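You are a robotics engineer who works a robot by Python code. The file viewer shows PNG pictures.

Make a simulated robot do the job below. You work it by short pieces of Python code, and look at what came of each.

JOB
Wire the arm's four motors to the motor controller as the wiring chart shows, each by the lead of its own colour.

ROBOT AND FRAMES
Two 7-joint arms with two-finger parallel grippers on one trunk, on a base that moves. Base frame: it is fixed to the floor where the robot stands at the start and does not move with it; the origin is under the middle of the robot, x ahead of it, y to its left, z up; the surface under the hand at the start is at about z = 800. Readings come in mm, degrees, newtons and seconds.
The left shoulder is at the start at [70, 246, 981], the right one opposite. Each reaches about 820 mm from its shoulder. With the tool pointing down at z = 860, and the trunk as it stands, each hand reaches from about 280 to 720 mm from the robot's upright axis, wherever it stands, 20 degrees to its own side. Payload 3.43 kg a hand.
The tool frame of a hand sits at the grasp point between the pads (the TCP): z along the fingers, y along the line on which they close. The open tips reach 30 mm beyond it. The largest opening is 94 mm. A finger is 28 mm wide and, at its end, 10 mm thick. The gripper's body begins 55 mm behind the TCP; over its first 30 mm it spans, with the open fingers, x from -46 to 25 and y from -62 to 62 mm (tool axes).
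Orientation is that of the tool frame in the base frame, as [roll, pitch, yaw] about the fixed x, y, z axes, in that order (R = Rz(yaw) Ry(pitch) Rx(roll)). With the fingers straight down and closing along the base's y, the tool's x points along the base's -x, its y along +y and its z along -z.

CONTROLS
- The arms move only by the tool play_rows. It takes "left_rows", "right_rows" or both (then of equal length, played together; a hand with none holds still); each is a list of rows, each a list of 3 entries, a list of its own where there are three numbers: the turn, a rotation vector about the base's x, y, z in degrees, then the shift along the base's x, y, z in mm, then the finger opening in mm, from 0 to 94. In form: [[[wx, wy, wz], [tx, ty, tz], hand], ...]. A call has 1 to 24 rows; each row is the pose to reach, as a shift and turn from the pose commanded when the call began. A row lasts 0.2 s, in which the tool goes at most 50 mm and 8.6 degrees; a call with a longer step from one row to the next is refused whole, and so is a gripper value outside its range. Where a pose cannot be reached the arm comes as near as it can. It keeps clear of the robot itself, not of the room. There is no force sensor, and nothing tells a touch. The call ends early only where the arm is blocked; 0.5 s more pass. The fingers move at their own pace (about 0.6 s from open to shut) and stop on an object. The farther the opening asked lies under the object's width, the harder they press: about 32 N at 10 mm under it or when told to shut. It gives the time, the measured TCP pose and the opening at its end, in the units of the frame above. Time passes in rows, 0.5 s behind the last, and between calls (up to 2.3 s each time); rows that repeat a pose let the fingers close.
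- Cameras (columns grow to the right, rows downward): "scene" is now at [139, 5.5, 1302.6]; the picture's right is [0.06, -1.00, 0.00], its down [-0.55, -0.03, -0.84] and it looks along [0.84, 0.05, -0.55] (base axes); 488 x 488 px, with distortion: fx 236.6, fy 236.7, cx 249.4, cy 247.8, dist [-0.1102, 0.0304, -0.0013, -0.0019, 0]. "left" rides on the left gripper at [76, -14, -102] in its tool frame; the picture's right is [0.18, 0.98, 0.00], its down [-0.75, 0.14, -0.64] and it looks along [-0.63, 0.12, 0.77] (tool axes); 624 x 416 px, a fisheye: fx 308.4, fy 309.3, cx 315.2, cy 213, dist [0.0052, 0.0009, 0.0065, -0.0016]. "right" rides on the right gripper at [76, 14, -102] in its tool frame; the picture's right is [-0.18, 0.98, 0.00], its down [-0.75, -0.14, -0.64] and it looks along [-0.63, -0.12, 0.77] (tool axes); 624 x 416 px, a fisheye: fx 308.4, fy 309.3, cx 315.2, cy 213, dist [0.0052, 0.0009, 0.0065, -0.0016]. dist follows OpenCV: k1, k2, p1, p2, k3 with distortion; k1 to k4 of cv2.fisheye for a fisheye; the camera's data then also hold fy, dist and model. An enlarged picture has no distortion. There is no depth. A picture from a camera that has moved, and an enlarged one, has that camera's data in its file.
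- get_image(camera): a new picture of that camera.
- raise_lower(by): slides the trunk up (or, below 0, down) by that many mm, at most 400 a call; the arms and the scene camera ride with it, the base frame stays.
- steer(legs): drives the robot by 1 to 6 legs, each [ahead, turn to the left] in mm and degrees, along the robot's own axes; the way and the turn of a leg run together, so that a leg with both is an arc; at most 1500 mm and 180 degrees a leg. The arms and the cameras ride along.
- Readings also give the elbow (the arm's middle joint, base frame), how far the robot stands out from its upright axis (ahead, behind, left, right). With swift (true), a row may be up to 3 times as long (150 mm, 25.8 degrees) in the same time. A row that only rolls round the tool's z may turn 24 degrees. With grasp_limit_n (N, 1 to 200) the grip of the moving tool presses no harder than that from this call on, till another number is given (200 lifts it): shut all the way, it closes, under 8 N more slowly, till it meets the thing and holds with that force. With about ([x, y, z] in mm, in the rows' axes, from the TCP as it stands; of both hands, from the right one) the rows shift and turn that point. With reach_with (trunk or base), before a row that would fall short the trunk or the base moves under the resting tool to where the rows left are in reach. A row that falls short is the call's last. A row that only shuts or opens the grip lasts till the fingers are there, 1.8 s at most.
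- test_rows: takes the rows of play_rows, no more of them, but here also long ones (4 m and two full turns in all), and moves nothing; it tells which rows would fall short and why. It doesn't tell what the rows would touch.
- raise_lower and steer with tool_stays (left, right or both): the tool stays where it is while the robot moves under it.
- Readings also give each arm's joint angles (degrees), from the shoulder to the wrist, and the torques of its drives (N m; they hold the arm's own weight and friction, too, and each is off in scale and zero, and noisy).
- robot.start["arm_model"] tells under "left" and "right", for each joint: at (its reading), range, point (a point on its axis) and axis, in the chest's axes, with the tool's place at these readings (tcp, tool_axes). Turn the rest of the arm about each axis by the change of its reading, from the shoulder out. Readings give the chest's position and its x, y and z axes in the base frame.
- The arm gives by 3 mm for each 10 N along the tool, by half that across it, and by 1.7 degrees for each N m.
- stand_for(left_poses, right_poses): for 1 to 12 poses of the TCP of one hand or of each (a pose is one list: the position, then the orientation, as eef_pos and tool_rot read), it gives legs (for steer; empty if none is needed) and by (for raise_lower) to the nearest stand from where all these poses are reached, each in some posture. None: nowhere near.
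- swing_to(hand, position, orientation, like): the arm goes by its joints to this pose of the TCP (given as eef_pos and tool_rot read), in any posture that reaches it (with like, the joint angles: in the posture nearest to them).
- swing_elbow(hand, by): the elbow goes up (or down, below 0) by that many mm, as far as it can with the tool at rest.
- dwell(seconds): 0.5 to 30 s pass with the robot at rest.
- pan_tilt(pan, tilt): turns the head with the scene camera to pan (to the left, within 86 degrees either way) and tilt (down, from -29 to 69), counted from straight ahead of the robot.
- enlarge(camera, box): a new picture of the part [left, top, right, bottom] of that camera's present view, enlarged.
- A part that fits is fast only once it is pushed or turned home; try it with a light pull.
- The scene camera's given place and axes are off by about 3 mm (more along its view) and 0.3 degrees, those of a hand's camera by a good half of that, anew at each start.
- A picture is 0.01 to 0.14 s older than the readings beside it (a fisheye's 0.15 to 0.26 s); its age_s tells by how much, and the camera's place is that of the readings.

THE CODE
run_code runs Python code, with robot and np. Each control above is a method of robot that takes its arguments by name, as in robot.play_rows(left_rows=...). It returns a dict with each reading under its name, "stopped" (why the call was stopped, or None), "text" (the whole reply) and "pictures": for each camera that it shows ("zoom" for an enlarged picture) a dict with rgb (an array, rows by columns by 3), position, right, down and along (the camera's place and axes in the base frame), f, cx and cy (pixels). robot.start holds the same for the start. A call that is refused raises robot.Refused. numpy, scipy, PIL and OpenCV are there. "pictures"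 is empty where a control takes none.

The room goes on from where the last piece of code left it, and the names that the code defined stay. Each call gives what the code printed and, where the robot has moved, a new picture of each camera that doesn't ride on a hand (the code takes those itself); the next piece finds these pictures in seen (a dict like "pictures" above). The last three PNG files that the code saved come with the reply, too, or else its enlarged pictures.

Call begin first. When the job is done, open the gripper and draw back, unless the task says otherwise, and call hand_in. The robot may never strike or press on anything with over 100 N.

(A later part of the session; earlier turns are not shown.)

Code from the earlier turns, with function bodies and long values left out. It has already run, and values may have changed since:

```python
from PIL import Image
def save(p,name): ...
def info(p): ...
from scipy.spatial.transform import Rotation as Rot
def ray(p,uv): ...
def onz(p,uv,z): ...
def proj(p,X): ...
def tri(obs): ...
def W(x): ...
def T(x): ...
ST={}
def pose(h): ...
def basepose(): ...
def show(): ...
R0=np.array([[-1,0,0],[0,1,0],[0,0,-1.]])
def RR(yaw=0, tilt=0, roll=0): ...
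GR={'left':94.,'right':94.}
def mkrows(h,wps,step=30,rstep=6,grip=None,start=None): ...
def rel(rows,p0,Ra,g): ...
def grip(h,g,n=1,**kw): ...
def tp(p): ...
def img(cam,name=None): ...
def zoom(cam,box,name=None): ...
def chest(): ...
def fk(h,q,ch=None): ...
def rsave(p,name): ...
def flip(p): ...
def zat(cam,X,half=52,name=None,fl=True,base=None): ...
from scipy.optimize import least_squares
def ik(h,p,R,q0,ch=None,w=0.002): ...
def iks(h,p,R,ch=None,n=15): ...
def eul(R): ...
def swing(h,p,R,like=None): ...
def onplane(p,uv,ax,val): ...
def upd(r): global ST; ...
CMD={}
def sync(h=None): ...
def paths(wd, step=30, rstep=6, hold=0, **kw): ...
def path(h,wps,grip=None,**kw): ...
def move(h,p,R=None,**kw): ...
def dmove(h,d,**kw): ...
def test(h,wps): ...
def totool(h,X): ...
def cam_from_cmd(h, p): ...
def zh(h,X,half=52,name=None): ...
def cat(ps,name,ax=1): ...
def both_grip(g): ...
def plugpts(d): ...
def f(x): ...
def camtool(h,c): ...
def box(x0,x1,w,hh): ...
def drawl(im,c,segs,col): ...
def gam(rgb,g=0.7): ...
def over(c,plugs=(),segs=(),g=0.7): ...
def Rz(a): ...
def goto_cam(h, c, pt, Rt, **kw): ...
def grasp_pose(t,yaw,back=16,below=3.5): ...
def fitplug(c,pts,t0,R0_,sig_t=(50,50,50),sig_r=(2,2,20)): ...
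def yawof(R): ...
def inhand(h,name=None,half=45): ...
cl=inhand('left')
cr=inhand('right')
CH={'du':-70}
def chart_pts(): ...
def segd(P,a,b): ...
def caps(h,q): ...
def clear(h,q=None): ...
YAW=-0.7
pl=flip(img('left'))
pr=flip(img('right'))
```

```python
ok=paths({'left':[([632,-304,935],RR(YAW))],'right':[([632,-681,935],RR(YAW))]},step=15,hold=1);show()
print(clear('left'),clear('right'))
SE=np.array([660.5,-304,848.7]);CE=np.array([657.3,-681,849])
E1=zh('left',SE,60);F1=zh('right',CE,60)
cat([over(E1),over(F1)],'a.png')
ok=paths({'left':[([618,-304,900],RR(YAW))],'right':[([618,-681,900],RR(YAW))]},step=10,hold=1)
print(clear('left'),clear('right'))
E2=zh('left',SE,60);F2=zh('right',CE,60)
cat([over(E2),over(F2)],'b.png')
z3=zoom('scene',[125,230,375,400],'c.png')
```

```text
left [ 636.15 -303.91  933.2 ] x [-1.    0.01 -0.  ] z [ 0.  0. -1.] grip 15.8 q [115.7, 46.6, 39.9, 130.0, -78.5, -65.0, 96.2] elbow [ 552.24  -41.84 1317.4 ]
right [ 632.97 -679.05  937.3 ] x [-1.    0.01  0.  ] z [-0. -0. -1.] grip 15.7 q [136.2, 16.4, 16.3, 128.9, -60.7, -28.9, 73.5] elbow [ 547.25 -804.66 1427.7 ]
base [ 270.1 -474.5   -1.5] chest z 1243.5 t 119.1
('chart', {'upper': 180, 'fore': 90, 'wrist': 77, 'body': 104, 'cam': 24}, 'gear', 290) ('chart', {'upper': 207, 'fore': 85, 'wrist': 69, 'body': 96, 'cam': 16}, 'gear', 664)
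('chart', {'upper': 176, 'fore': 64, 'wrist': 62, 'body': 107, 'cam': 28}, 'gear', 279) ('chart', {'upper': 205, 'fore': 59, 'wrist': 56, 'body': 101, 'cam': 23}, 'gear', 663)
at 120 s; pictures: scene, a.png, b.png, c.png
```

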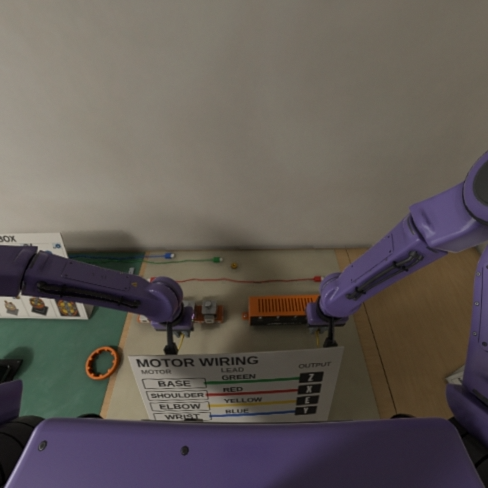

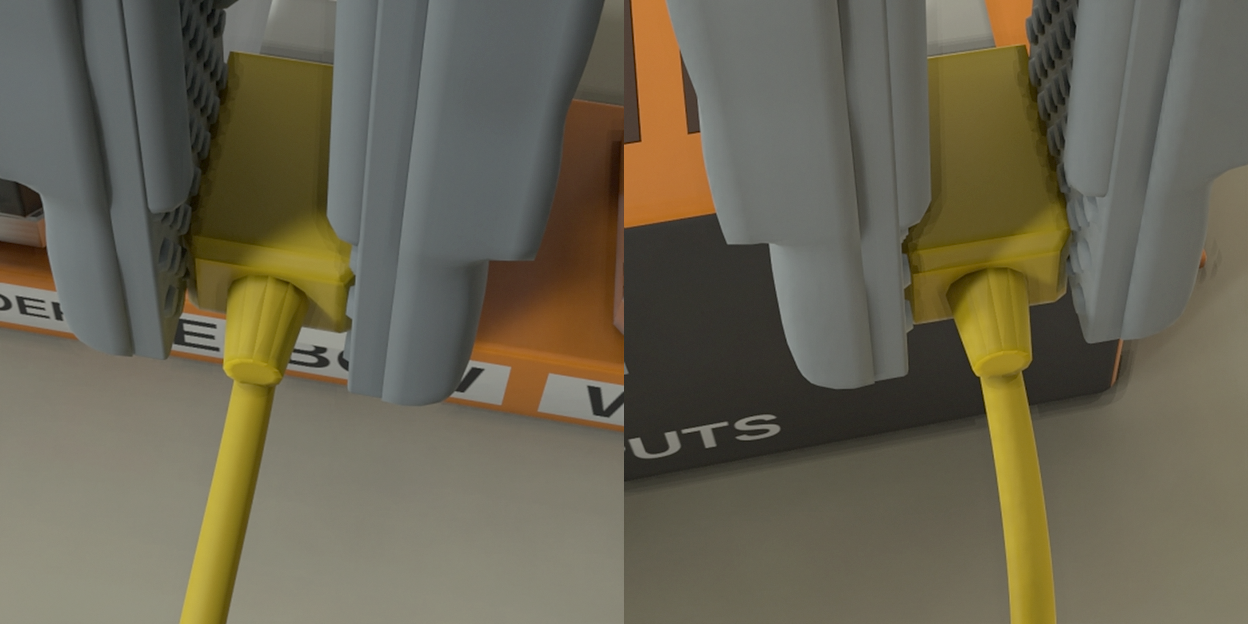

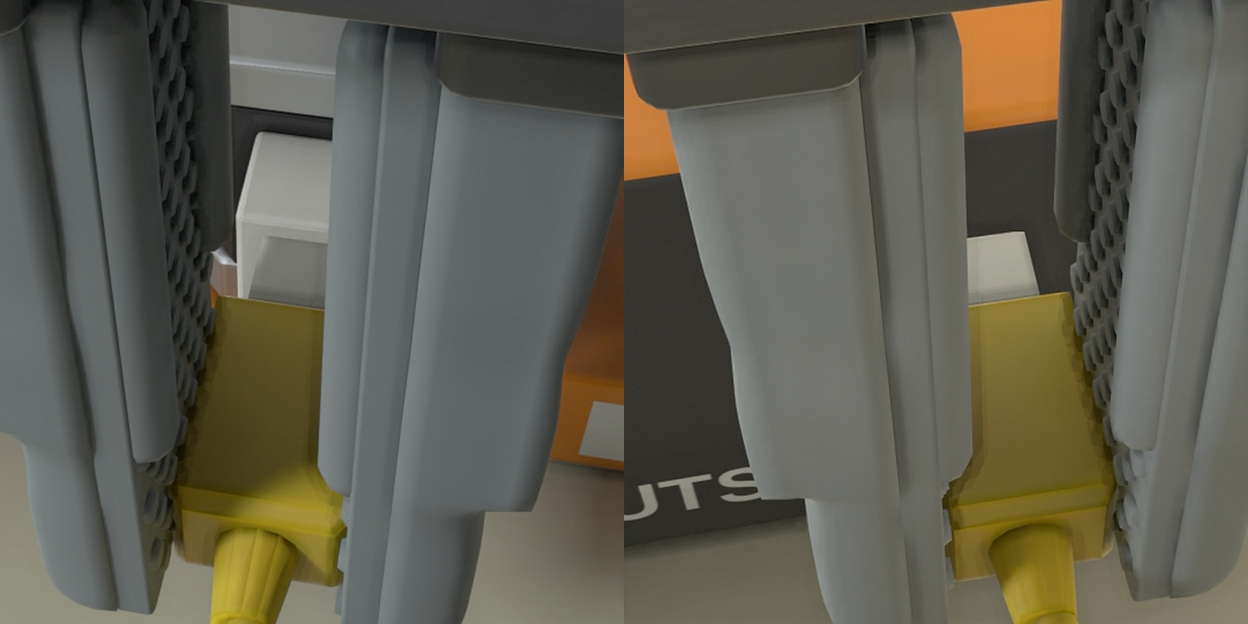

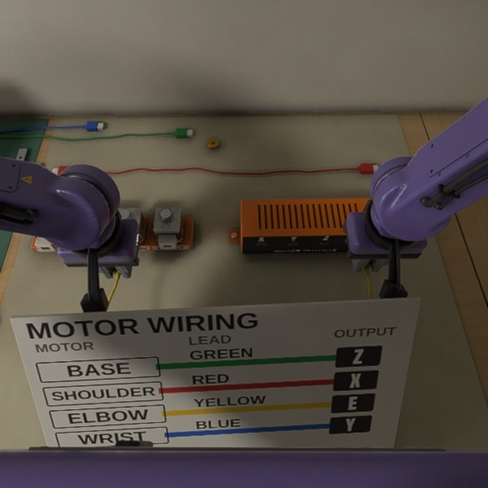

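```python
def fithand(h,c,pts):
    p,R=camtool(h,c)
    Rp=R@R0.T  # plug axes = heading axes
    t,Rf=fitplug(c,pts,p+Rp@np.array([16,0,-26.5]),Rp,sig_t=(3,3,3),sig_r=(0.7,2,0.7))
    tl=Rp.T@(t-p);Rl=Rp.T@Rf
    print(h,'plug origin in heading axes from TCP',tl,Rot.from_matrix(Rl).as_euler('xyz',degrees=True))
    return tl,Rl
IH={}
IH['left']=fithand('left',cl,{'FL':(250,186),'RL':(191,445),'RR':(420,494),'tL':(314,105),'bRR':(413,580),'bRL':(197,543)})
IH['right']=fithand('right',cr,{'FR':(436,247),'RR':(498,505),'RL':(267,537),'tR':(374,165),'bRR':(488,604)})
def plug_in(h,c):
    p,R=camtool(h,c);Rp=R@R0.T;return p+Rp@IH[h][0],Rp@IH[h][1]
ok=paths({'left':[([617,-304,878],RR(YAW))],'right':[([617,-681,876],RR(YAW))]},step=8,hold=1)
E3=zh('left',SE,52);F3=zh('right',CE,52)
cat([over(E3,[plug_in('left',E3)]),over(F3,[plug_in('right',F3)])],'a.png')
pl=cam_from_cmd('left',flip(img('left')));pr=cam_from_cmd('right',flip(img('right')));cat([over(pl),over(pr)],'b.png')
print(plug_in('left',E3)[0],plug_in('right',F3)[0])
```

```text
fit [ 799.16 -232.43  829.81] [ 1.16 -1.78 89.51] rms 2.23
left plug origin in heading axes from TCP [ 19.     1.02 -30.29] [ 1.16 -1.78 -0.5 ]
fit [ 790.07 -841.01  823.18] [  0.95  -0.63 -90.45] rms 1.82
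right plug origin in heading axes from TCP [ 18.8   -1.14 -31.02] [ 0.95 -0.63 -0.09]
[ 638.42 -304.65  846.51] [ 637.75 -680.83  842.48]
at 122 s; pictures: scene, a.png, b.png
```

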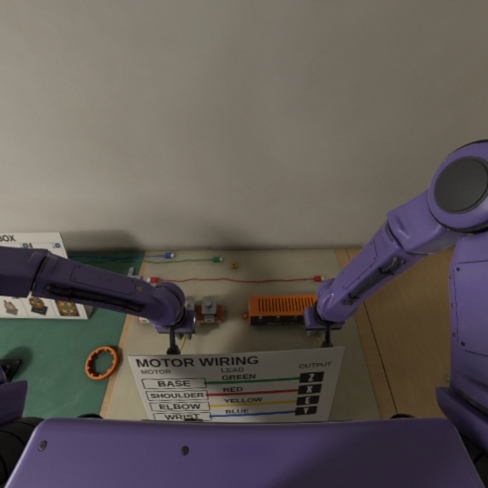

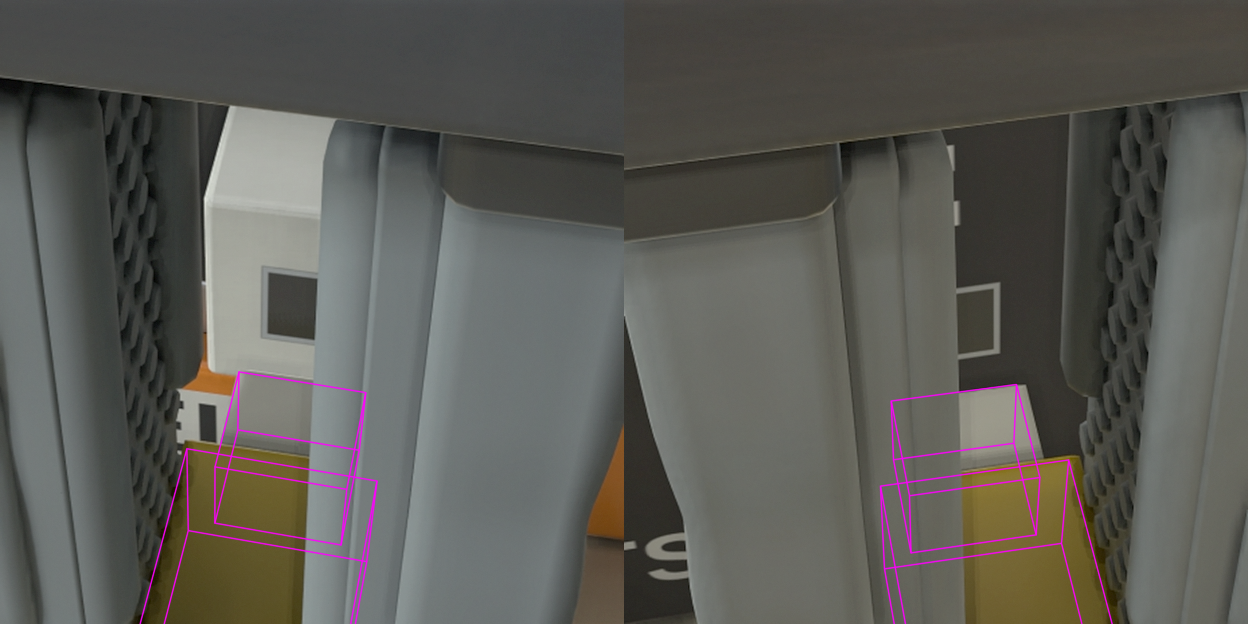

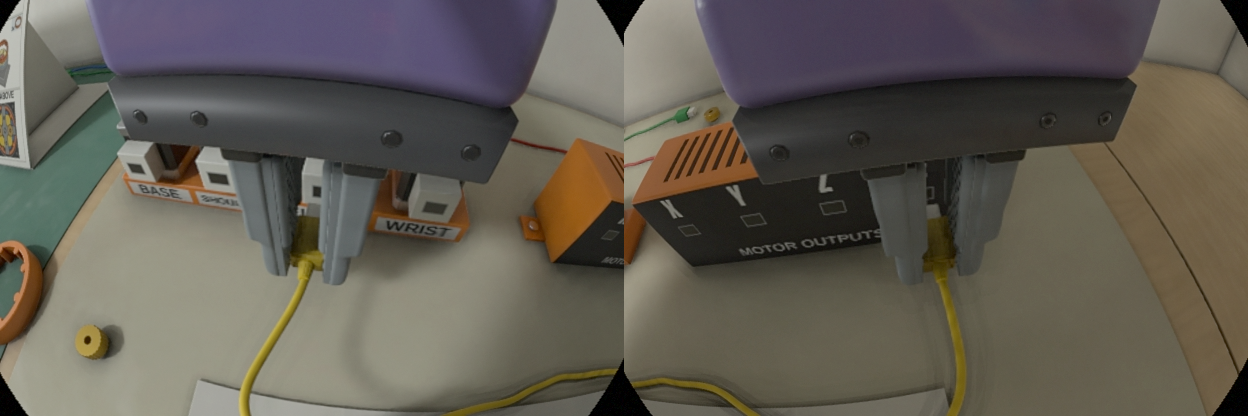

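```python
def predcam(h,p,R,ref):
    # predicted fisheye picture dict for tool pose (p,R), from a reference flipped picture
    D=R@ref['cmd'][1].T;q=dict(ref);q['position']=p+D@(ref['position']-ref['cmd'][0])
    for k in('right','down','along'): q[k]=D@ref[k]
    return q
REF={'left':pl,'right':pr}
pv=np.array([642,-420,925.]);Rv=RR(-70,42)
c=predcam('left',pv,Rv,pl);print(c['position'],proj(c,[650,-681,848]))
q,e=ik('left',pv,Rv,ST['left_joint angles']);print(q,e,clear('left',q))
print(test('left',[([630,-304,925],RR(YAW)),([645,-360,935],RR(-50,10)),(pv,Rv)]))
# sockets as seen now from own cameras
E3n=zh('left',[660,-370,848.7],45);F3n=zh('right',[657.8,-629,849],45);E3b=zh('left',[661,-173,848.7],45);F3b=zh('right',[658.5,-525,849],45)
Image.fromarray(np.vstack([np.hstack([over(E3n)['rgb'],over(F3n)['rgb']]),np.hstack([over(E3b)['rgb'],over(F3b)['rgb']])])).save('a.png')
```

```text
[ 585.92 -309.51  951.37] [391.   252.96]
[ 101.23   49.86   42.33  131.3  -142.81  -22.15   52.6 ] 0.0003153080483962198 ('chart', {'upper': 167, 'fore': 39, 'wrist': 42, 'body': 76, 'cam': 86}, 'gear', 268)
every row is in reach
at 122 s; pictures: scene, a.png
```

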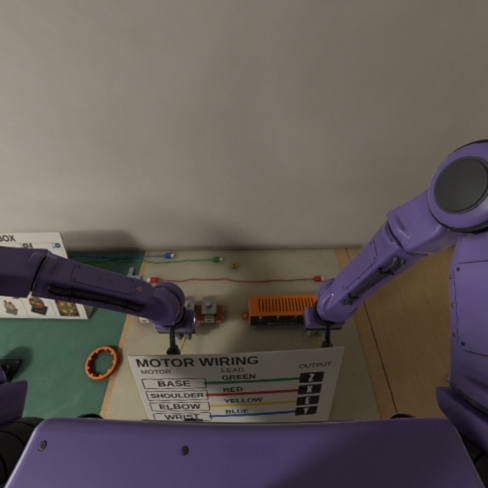

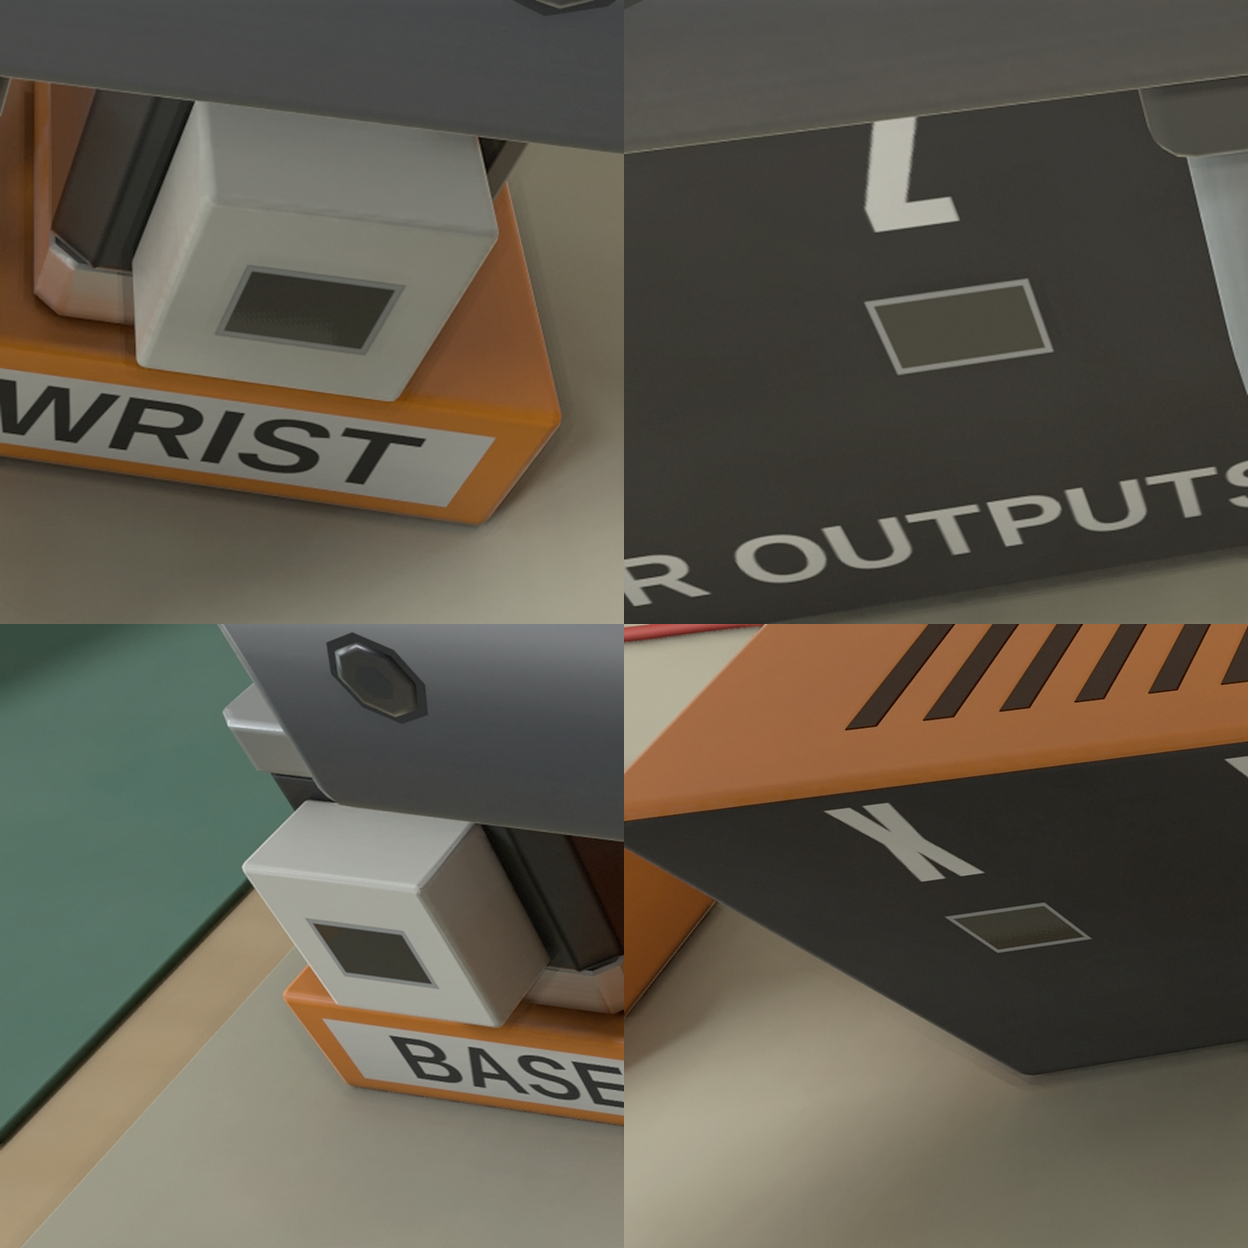

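```python
ok=path('left',[([630,-304,925],RR(YAW)),([645,-360,935],RR(-50,10)),(pv,RR(-66,40))],step=15,rstep=5,hold=1);show();print(clear('left'))
S1=zh('left',[645,-678,852],30);pl=flip(img('left'))
save(over(S1),'a.png');save(over(pl),'b.png')
F4=zh('right',CE,52)
```

```text
left [ 642.75 -420.17  924.8 ] x [-0.31  0.7  -0.65] z [ 0.26 -0.59 -0.76] grip 15.8 q [92.1, 53.5, 52.0, 131.9, -135.4, -31.7, 49.0] elbow [ 546.49  -20.73 1232.1 ]
right [ 618.83 -679.57  876.6 ] x [-1.    0.01  0.  ] z [-0. -0. -1.] grip 15.6 q [126.9, 3.0, 10.8, 125.8, -77.3, -12.3, 86.7] elbow [ 581.99 -741.65 1394.6 ]
base [ 270.1 -474.5   -1.5] chest z 1244.2 t 126.8
('chart', {'upper': 163, 'fore': 33, 'wrist': 36, 'body': 74, 'cam': 80}, 'gear', 264)
at 127 s; pictures: scene, a.png, b.png
```

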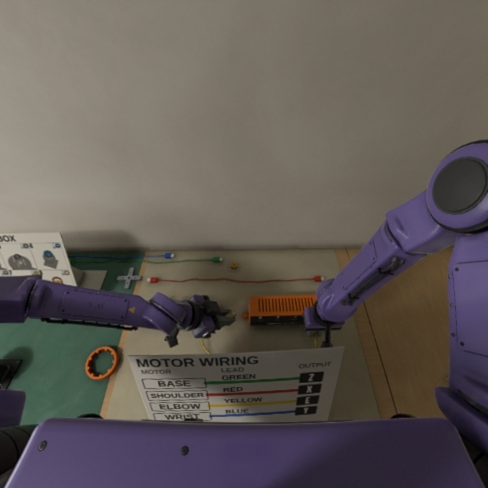

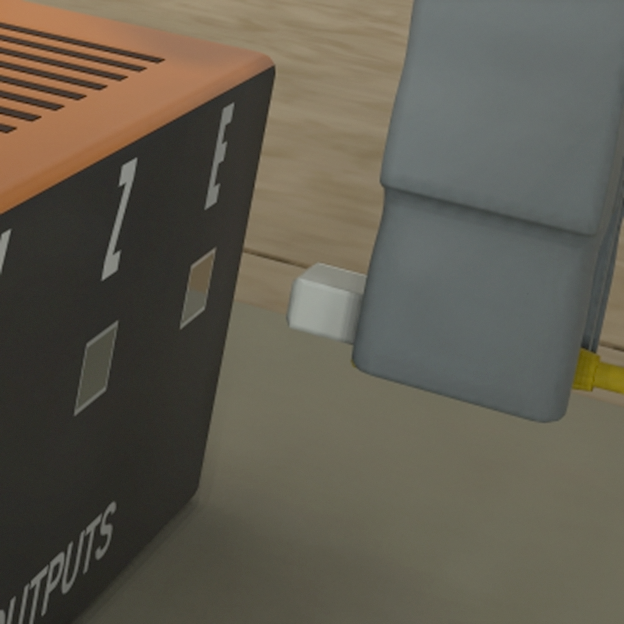

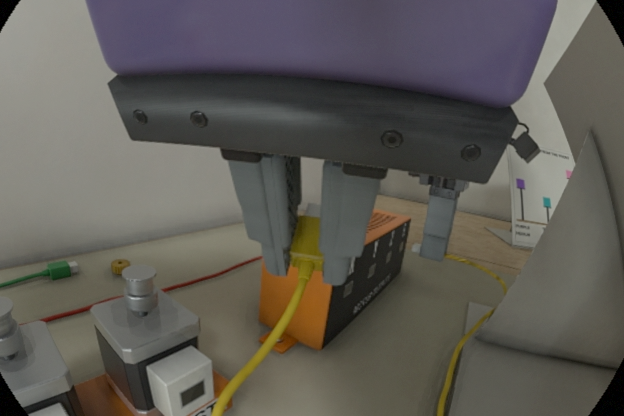

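```python
def frame(c0,yaw,w,hh):
    R=Rz(yaw);return {k:c0+R@np.array([0,sy*w/2,sz*hh/2]) for k,(sy,sz) in {'TL':(1,1),'TR':(-1,1),'BL':(1,-1),'BR':(-1,-1)}.items()}
obsC=[(0,F3,3,{'TR':(377,282),'BR':(376,353)}),(0,F3n,2,{'TL':(240,302),'TR':(405,278),'BL':(274,375),'BR':(430,351)}),(0,F3b,0,{'TL':(322,293),'TR':(422,279),'BL':(375,328),'BR':(468,315)}),
 (1,S1,3,{'TL':(192,262),'TR':(215,247),'BL':(180,329),'BR':(204,312)}),(1,S1,2,{'TL':(88,339),'TR':(118,320),'BL':(74,416),'BR':(105,394)})]
def f(x):
    c0=x[:3];yaw,sp,w,hh=x[3:7];dp=x[7:13].reshape(2,3);nose=x[13:16];out=list(dp.ravel()/1.5)+[(yaw+0.65)/0.3,(sp-52.1)/0.3]
    for j,c,i,pts in obsC:
        F=frame(c0+Rz(yaw)@[0,-sp*(i-3),0],yaw,w,hh)
        for k,uv in pts.items(): out+=list((proj(c,F[k]+dp[j])-uv)/1.)
    out+=list(proj(F3,nose+dp[0])-[402,384]);out+=list(proj(S1,nose+dp[1])-[315,262])
    out+=list((proj(S1,nose+Rz(yaw)@[0,x[16],0]+dp[1])-[293,276])/2);out+=list((proj(S1,nose+Rz(yaw)@[0,x[16],-x[17]]+dp[1])-[286,328])/2);out+=[(x[16]-11.8)/0.3]
    return out
s_=least_squares(f,np.r_[CE,-0.6,52,13.7,10.3,np.zeros(6),648,-686,850,11.8,9]);x=s_.x
print(x[:3],x[3:7],x[7:13],x[13:],np.std(s_.fun));print('nose tR - socket centre',x[13:16]-x[:3])
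p,R=camtool('right',F3);print('nose tR in hand',(x[13:16]+x[7:10]-p)@(R@R0.T))
```

```text
[ 660.49 -680.42  846.26] [-0.2  52.07 14.36 10.83] [-0.08 -0.19 -2.99  0.08  0.19  2.99] [ 645.42 -687.03  853.66   11.86    8.38] 1.2201031386655197
nose tR - socket centre [-15.07  -6.61   7.4 ]
nose tR in hand [ 26.48  -7.44 -22.83]
at 127 s; pictures: none, as the robot has not moved
```

```python
dmove('right',[12,0.5,-3.1],step=4,hold=1)
def pair(X,hs='left',ho='right',name='a.png',half_s=26,half_o=34):
    s=zh(hs,X,half_s);p,R=CMD[ho];o=zh(ho,p+R@np.array([-26,0,22]),half_o)
    cat([over(s),over(o)],name);return s,o
S2,F5=pair([652,-678,850])
```

```text
at 128 s; pictures: scene, a.png
```

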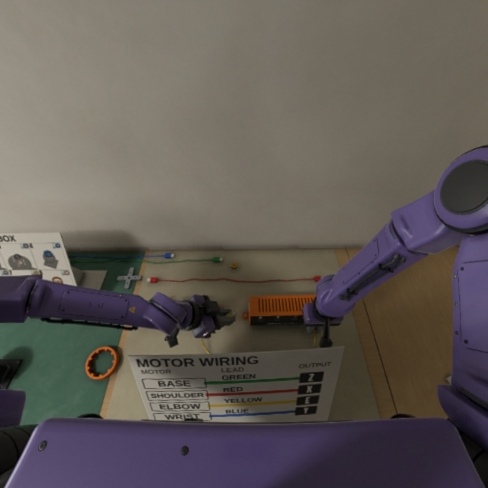

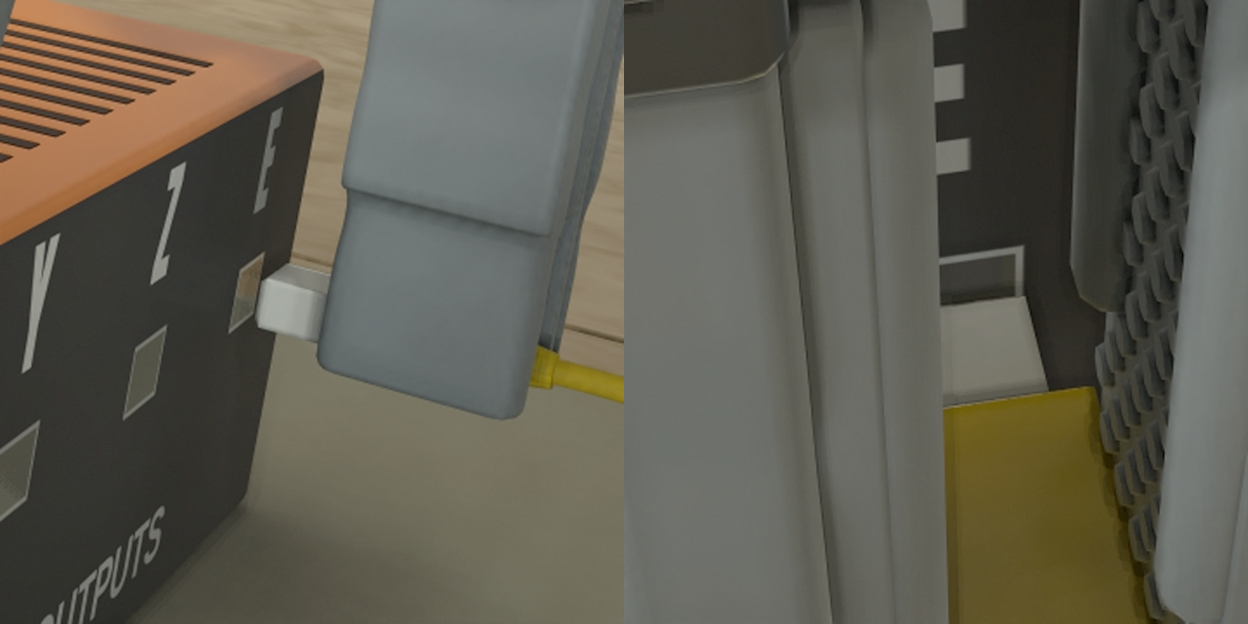

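```python
FW,FH,NW,NH=14.3,10.8,11.9,8.5
def offset(S,views,yaw=-0.6,prior=None):
    # views: (pic, frame corner pixels, nose front corner pixels); returns nose-front centre minus socket centre
    def f(x):
        out=[]
        for j,(c,fp,npx) in enumerate(views):
            dp=x[3+3*j:6+3*j];out+=list(dp/4)
            F=frame(S+dp,yaw,FW,FH);N=frame(S+dp+x[:3],yaw,NW,NH)
            for k,uv in fp.items(): out+=list(proj(c,F[k])-uv)
            for k,uv in npx.items(): out+=list(proj(c,N[k])-uv)
        if prior is not None: out+=list((x[:3]-prior[0])/prior[1])
        return out
    s=least_squares(f,np.zeros(3+3*len(views)));print('offset',s.x[:3],'dp',s.x[3:],'rms',np.std(s.fun).round(2));return s.x[:3]
d=offset(np.array([660,-680.5,846.3]),[(S2,{'TL':(240,268),'TR':(264,252),'BL':(228,334)},{'TL':(263,276),'TR':(286,262),'BL':(255,327)}),(F5,{'TR':(400,246)},{'TR':(402,295)})])
```

```text
offset [-3.64 -0.56  0.43] dp [ 1.33 -3.27  1.94 -2.84  0.11  2.  ] rms 0.73
at 128 s; pictures: none, as the robot has not moved
```

```python
dmove('right',[1.5,0.5,-0.4],step=2,hold=1)
t0=np.array(ST['right_joint torques'])
dmove('right',[5.5,-0.05,0],step=1.5,hold=1);print(np.array(ST['right_joint torques'])-t0)
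S3,F6=pair([652,-678,850])
```

```text
[ 0.7   0.04  0.59 -1.59 -0.05  0.01  0.05]
at 130 s; pictures: scene, a.png
```

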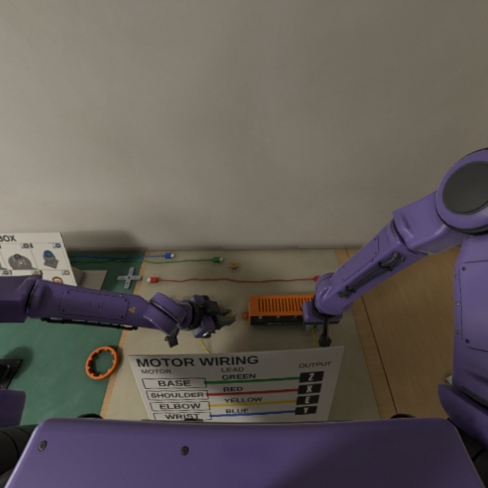

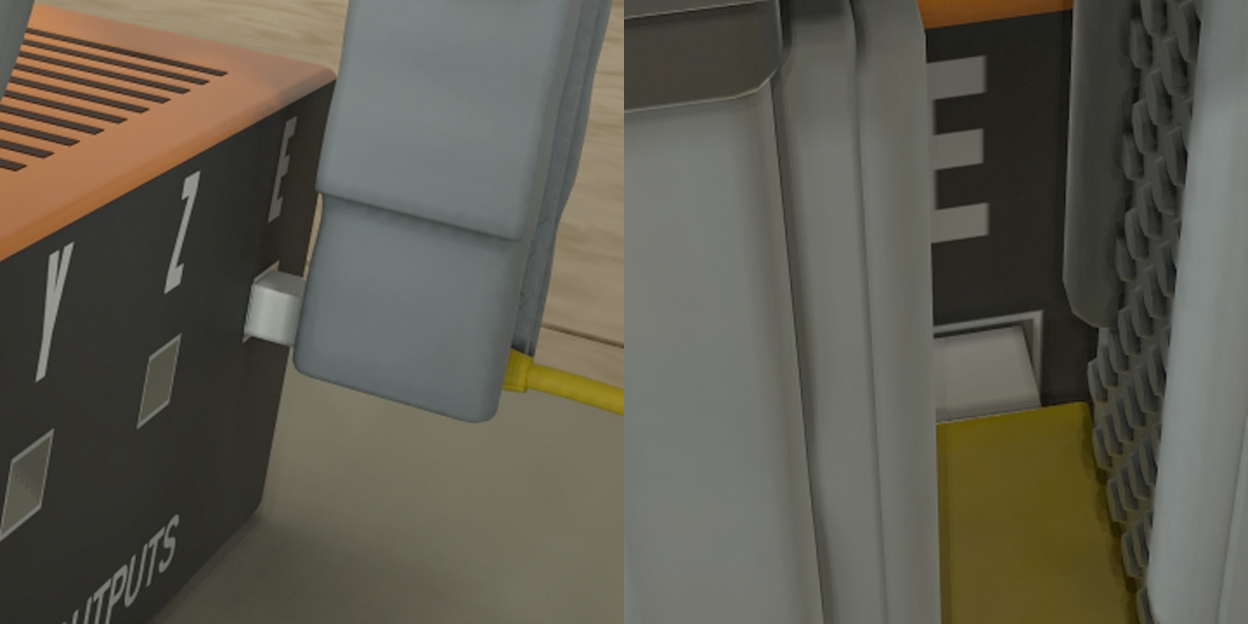

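```python
def force(h,dt):
    p,R,pts,axs=fk(h,ST[h+'_joint angles']);p=p+R@[0,0,27]
    J=np.array([np.cross(a,(p-o)/1000) for a,o in zip(axs,pts)])
    w=1/np.array([.7,.7,.5,.5,.15,.15,.1]);return np.linalg.lstsq(J*w[:,None],dt*w,rcond=None)[0]
def tq(h,n=4):
    out=[]
    for i in range(n):
        upd(robot.play_rows(**{h+'_rows':[[[0,0,0],[0,0,0],float(GR[h])]]}));out.append(ST[h+'_joint torques'])
    return np.mean(out,0)
print(pose('right')[0],CMD['right'][0])
dmove('right',[4,-0.04,0],step=1.5,hold=1);dt=tq('right')-t0;print(dt,force('right',dt));print(pose('right')[0],CMD['right'][0])
S3,F6=pair([652,-678,850])
```

```text
[ 637.56 -679.12  872.7 ] [ 636.   -680.05  872.5 ]
[ 2.41 -0.03  0.46 -3.54 -0.2   0.19  0.08] [5.99 0.03 0.54]
[ 639.73 -678.78  873.4 ] [ 640.   -680.09  872.5 ]
at 132 s; pictures: scene, a.png
```

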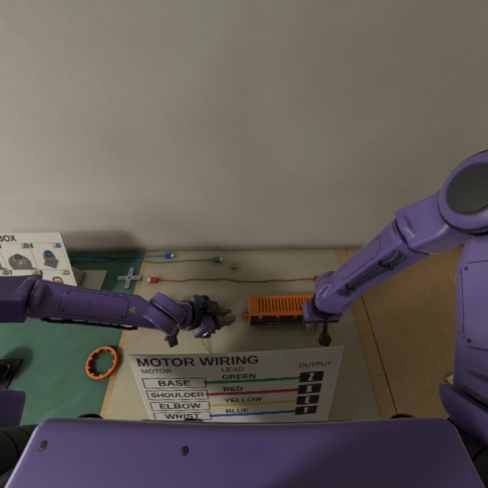

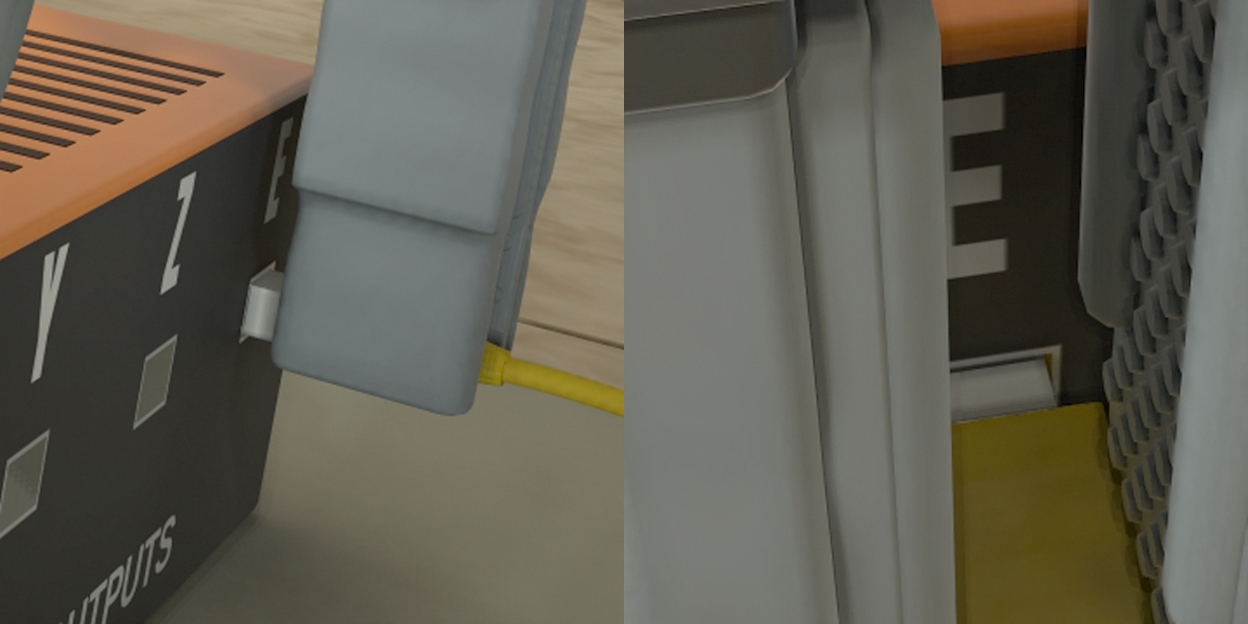

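```python
ims=[]
for i in range(3):
    dmove('right',[2.5,-0.03,0],step=1.3,hold=1);dt=tq('right',3)-t0;F=force('right',dt);print(F,pose('right')[0],CMD['right'][0])
    s,o=pair([652,-678,850]);ims.append(np.hstack([over(s)['rgb'][150:500],over(o)['rgb'][200:550]]))
    if F[0]>22: break
Image.fromarray(np.vstack(ims)).save('a.png')
```

```text
[ 9.51 -0.28  3.48] [ 639.69 -679.73  873.5 ] [ 642.5  -680.12  872.5 ]
[12.98  0.19  2.91] [ 641.18 -678.91  873.9 ] [ 645.   -680.15  872.5 ]
[10.22 -0.07  3.67] [ 644.17 -678.68  873.9 ] [ 647.5  -680.18  872.5 ]
at 137 s; pictures: scene, a.png
```

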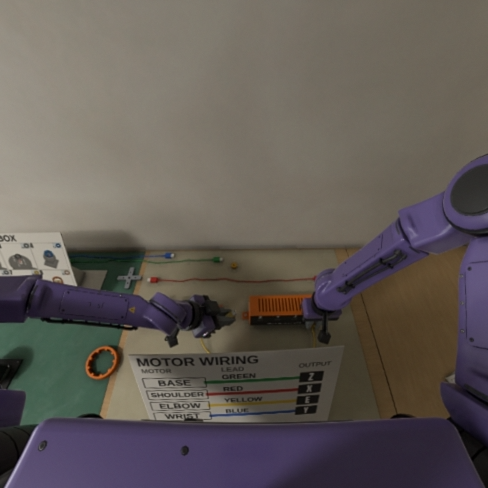

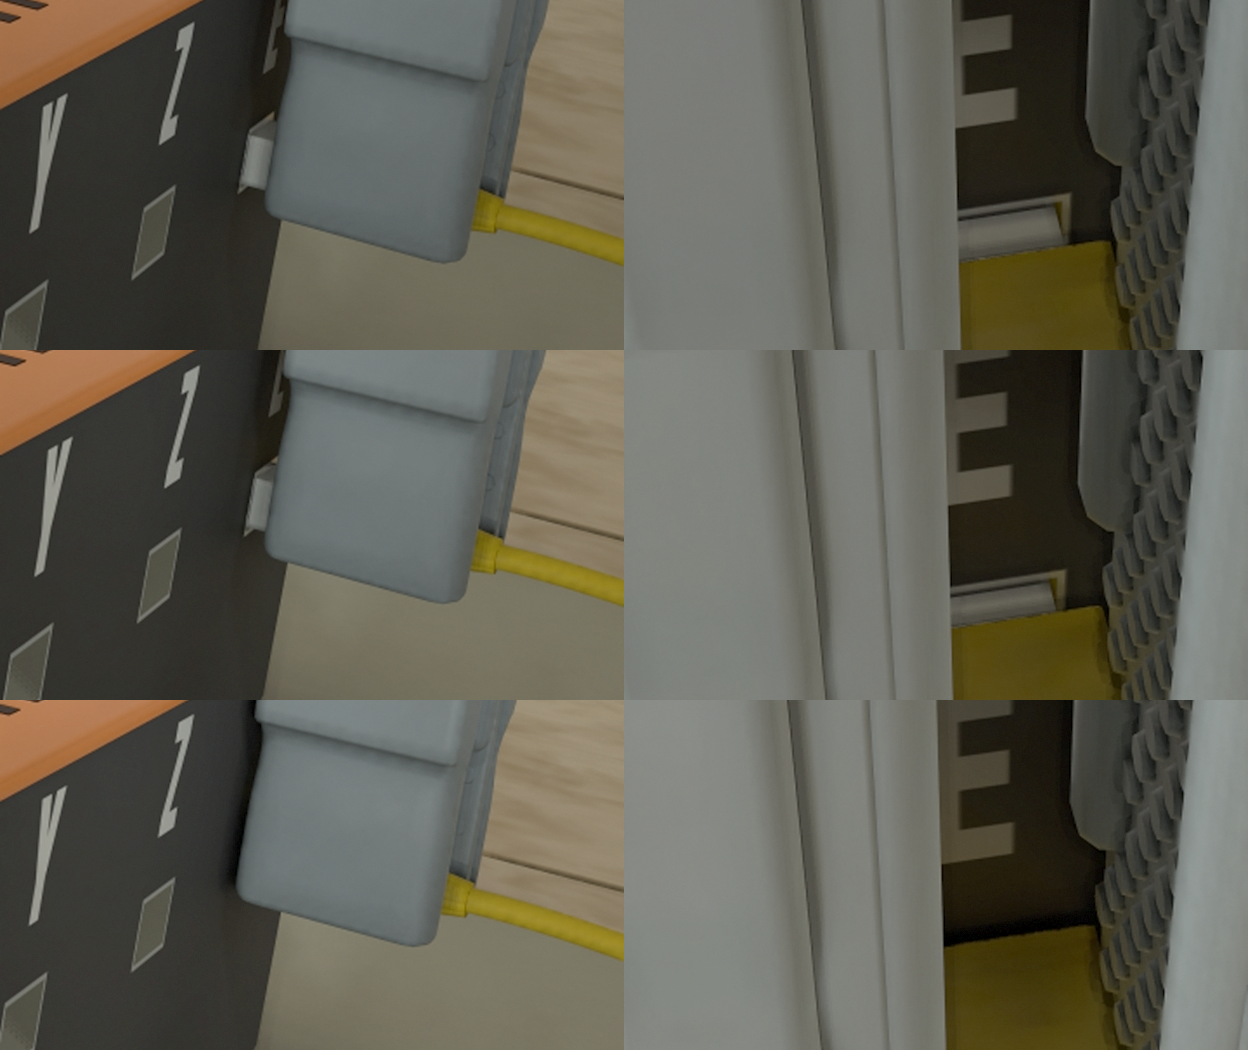

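```python
ims=[]
for dx in (2,-4.5,-3):
    dmove('right',[dx,0,0],step=1.3,hold=1);dt=tq('right',3)-t0;F=force('right',dt);print(F,pose('right')[0],CMD['right'][0])
    s,o=pair([652,-678,850]);ims.append(np.hstack([over(s)['rgb'][150:500],over(o)['rgb'][200:550]]))
Image.fromarray(np.vstack(ims)).save('a.png')
```

```text
[13.8   0.06  0.96] [ 644.23 -679.35  873.3 ] [ 649.5  -680.18  872.5 ]
[4.2  0.59 0.25] [ 644.01 -679.37  873.1 ] [ 645.   -680.18  872.5 ]
[-1.76  0.58  0.76] [ 643.92 -679.33  873.  ] [ 642.   -680.18  872.5 ]
at 143 s; pictures: scene, a.png
```

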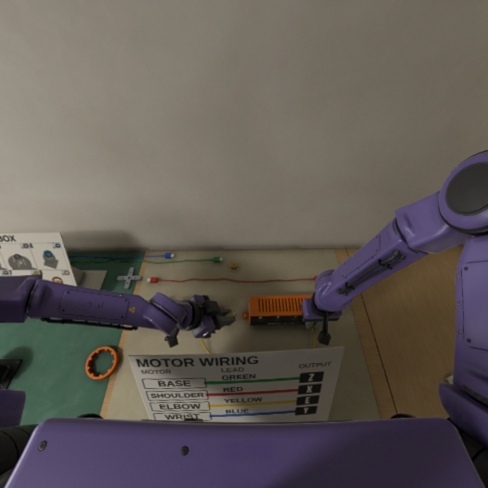

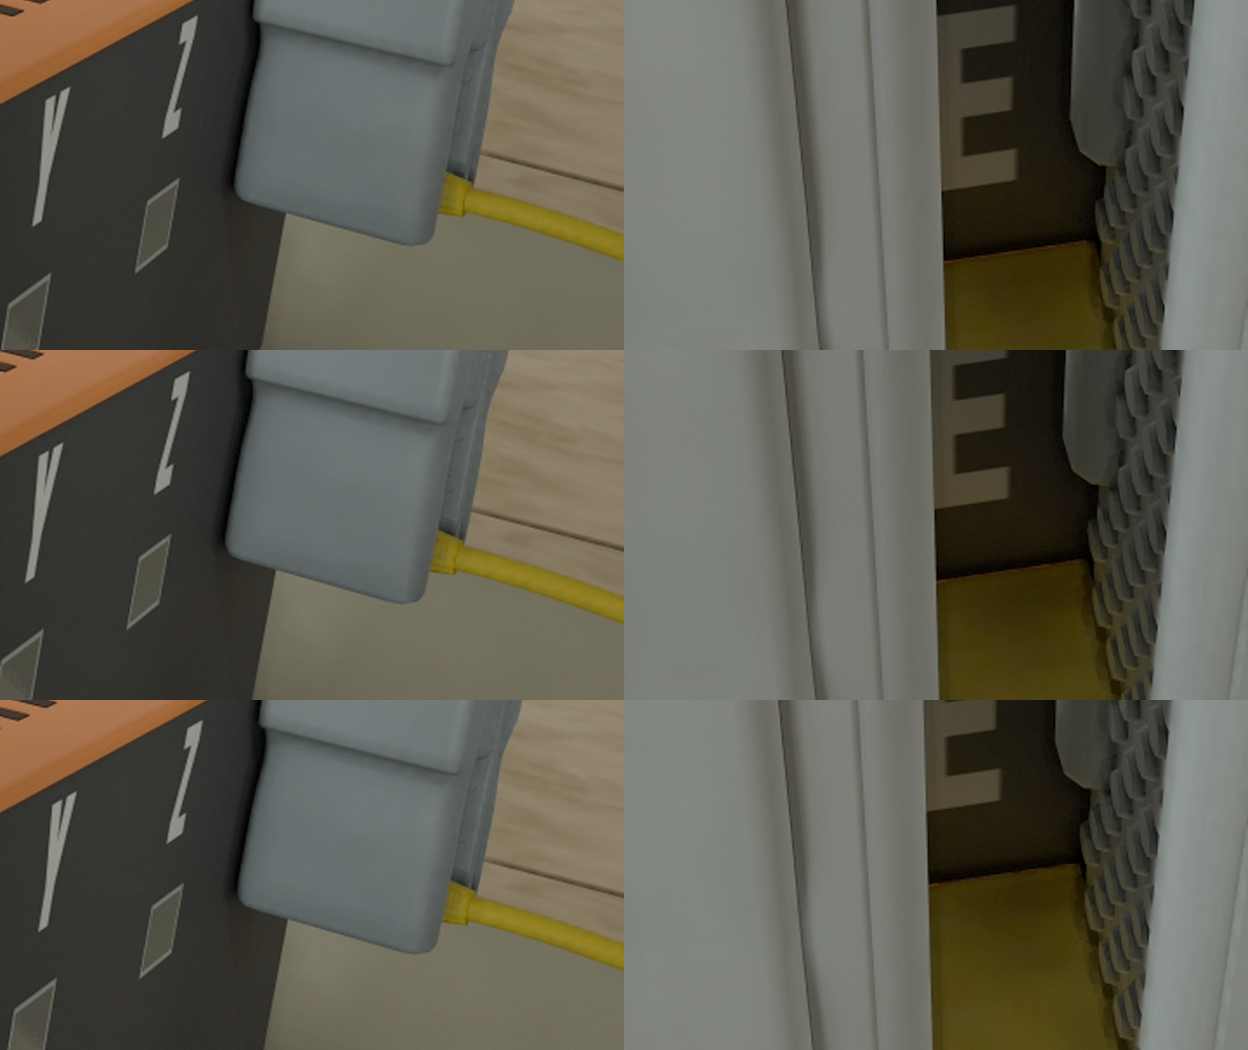

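```python
dmove('right',[-1.8,0,0],step=1.3,hold=1);dt=tq('right',3)-t0;print(force('right',dt),pose('right')[0])
dmove('right',[3.3,0,0],step=1.3,hold=1);dt=tq('right',3)-t0;print(force('right',dt),pose('right')[0])
home_cmd_E=CMD['right'][0].copy()
grip('right',28,n=2)
dmove('right',[-3,0,0],step=3)
s,o=pair([652,-678,850],name='a.png',half_o=45)
dmove('right',[0,0,50],step=10,hold=1)
s=zh('left',[645,-678,850],26);o=zh('right',[650,-680,846],45);cat([over(s),over(o)],'b.png');print(clear('right'))
```

```text
[-6.48  0.76  4.38] [ 643.82 -679.29  873.  ]
[-0.93  0.55  1.78] [ 643.92 -679.33  873.  ]
('chart', {'upper': 204, 'fore': 87, 'wrist': 78, 'body': 110, 'cam': 31}, 'gear', 660)
at 149 s; pictures: scene, a.png, b.png
```

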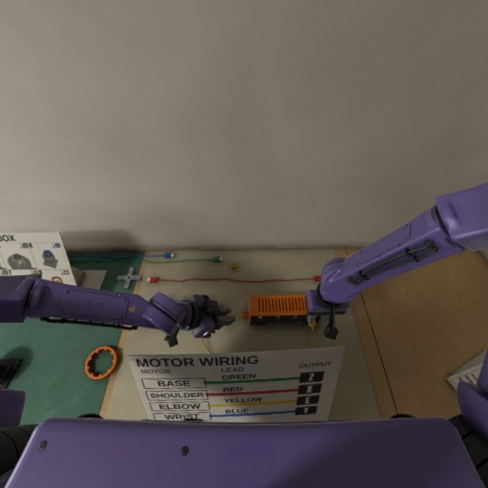

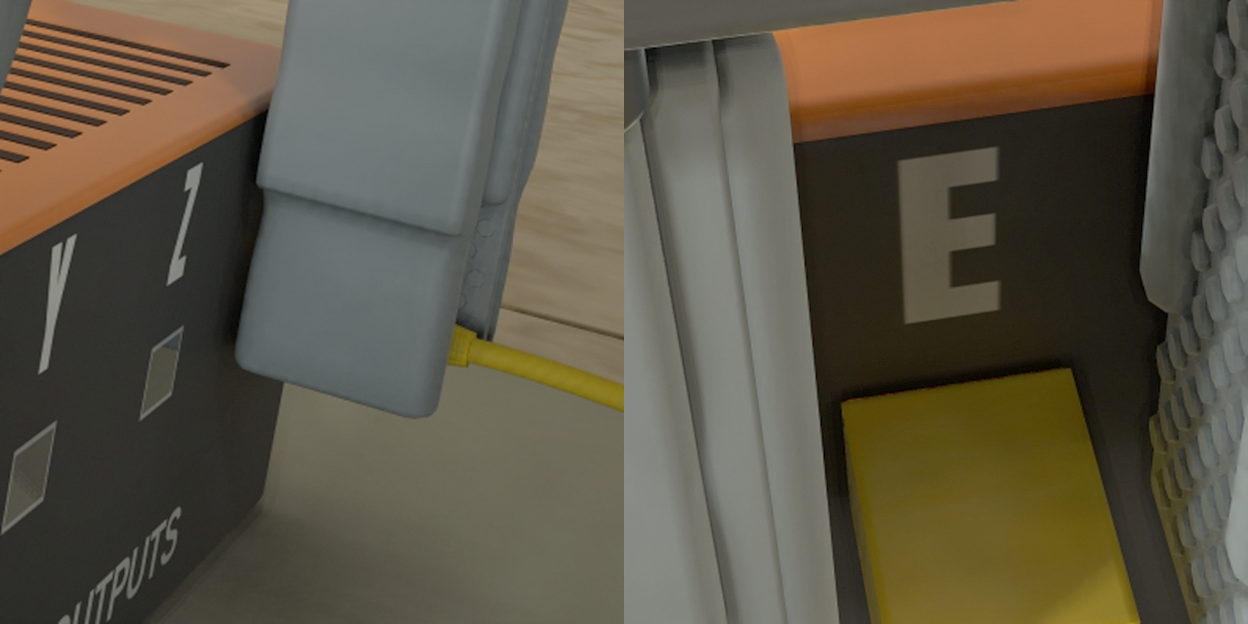

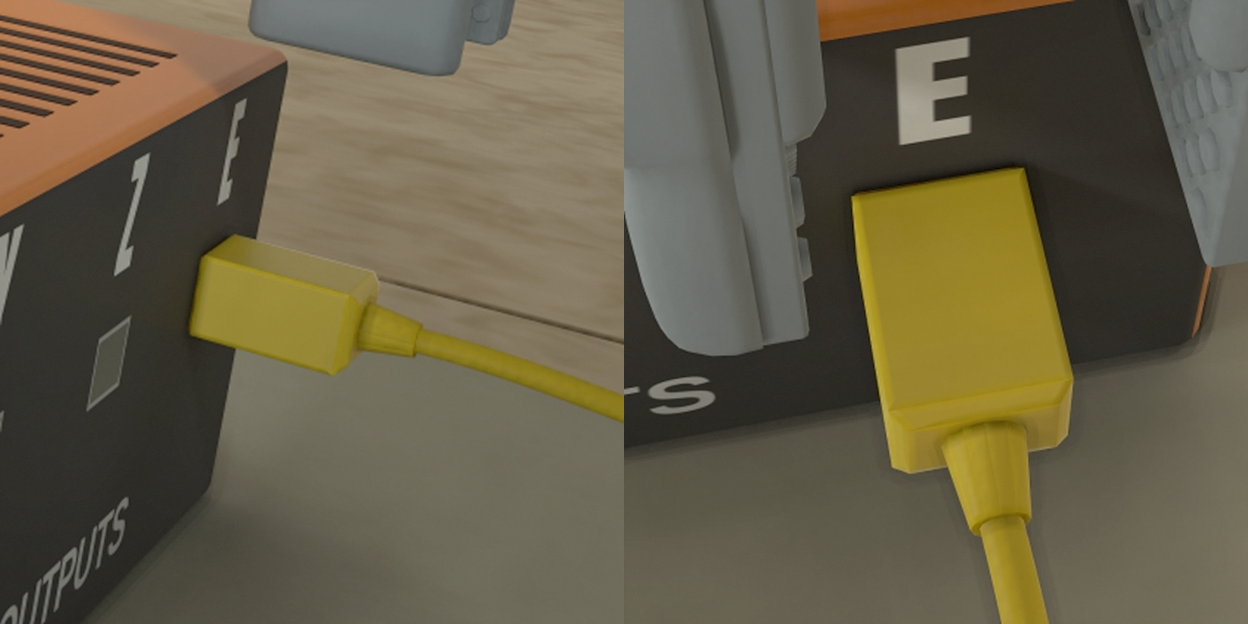

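```python
ok=path('left',[([645,-360,935],RR(-50,10)),([632,-304,925],RR(YAW)),([618,-304,900],RR(YAW)),([620,-304,877],RR(YAW))],step=15,rstep=5,hold=1);print(clear('left'))
pv=np.array([650,-520,935.]);Rv=RR(66,38)
c=predcam('right',pv,Rv,REF['right']);print(c['position'],proj(c,[650,-304,848]))
q,e=ik('right',pv,Rv,ST['right_joint angles']);print(q,e,clear('right',q))
print(test('right',[([660,-660,950],RR(0)),([660,-600,950],RR(50,10)),(pv,Rv)]));show()
```

```text
('chart', {'upper': 169, 'fore': 63, 'wrist': 66, 'body': 122, 'cam': 44}, 'gear', 269)
[ 585.32 -624.06  969.24] [214.3  260.17]
[132.83  -9.54  16.65 128.72 -57.13  36.17 -11.29] 0.0024873521146923953 ('chart', {'upper': 201, 'fore': 41, 'wrist': 43, 'body': 72, 'cam': 74}, 'gear', 582)
every row is in reach
left [ 621.74 -304.01  874.9 ] x [-1.    0.01  0.  ] z [-0.  0. -1.] grip 15.8 q [106.8, 42.7, 37.8, 126.7, -89.8, -59.2, 100.4] elbow [ 573.14  -54.88 1284.3 ]
right [ 642.15 -679.18  923.8 ] x [-1.    0.01 -0.  ] z [ 0. -0. -1.] grip 27.7 q [133.1, 16.5, 16.6, 126.3, -62.5, -28.9, 74.4] elbow [ 555.44 -802.9  1412.7 ]
base [ 270.1 -474.5   -1.5] chest z 1242.4 t 154.1
at 154 s; pictures: scene
```

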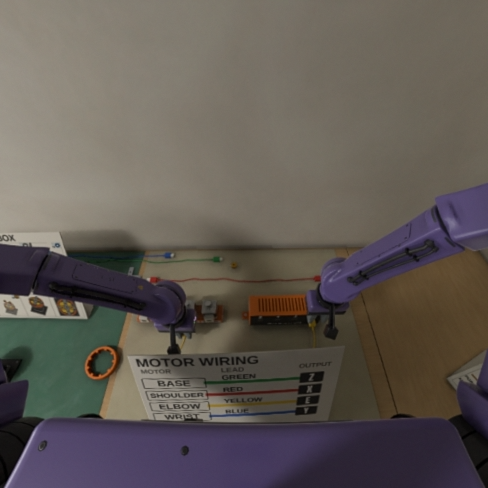

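```python
def spath(h,wps,minc=12,**kw):
    for wp in wps:
        if not path(h,[wp],**kw): return False
        c=clear(h);m=min(min(c[1].values()),c[3])
        print(np.round(CMD[h][0]),c,ST[h+'_joint angles'])
        if m<minc: print('too near');return False
    return True
ok=spath('right',[([665,-660,950],RR(0)),([670,-620,955],RR(35,5)),([665,-570,950],RR(60,20)),(pv,Rv)],step=15,rstep=5)
S4,E4=pair([650,-306,850],'right','left',half_s=28,half_o=45)
```

```text
[ 665. -660.  950.] ('chart', {'upper': 204, 'fore': 122, 'wrist': 103, 'body': 126, 'cam': 48}, 'gear', 639) [134.3, 18.3, 22.1, 122.6, -53.0, -37.4, 69.9]
[ 670. -620.  955.] ('chart', {'upper': 204, 'fore': 118, 'wrist': 102, 'body': 104, 'cam': 52}, 'gear', 616) [130.8, 20.4, 29.4, 122.9, -63.8, -38.9, 47.8]
[ 665. -570.  950.] ('chart', {'upper': 202, 'fore': 90, 'wrist': 84, 'body': 83, 'cam': 67}, 'gear', 601) [127.0, 22.9, 31.6, 126.3, -90.9, -24.0, 40.2]
[ 650. -520.  935.] ('chart', {'upper': 189, 'fore': 44, 'wrist': 46, 'body': 74, 'cam': 76}, 'gear', 581) [105.2, 38.2, 44.4, 128.2, -133.6, -26.3, 58.7]
at 161 s; pictures: scene, a.png
```

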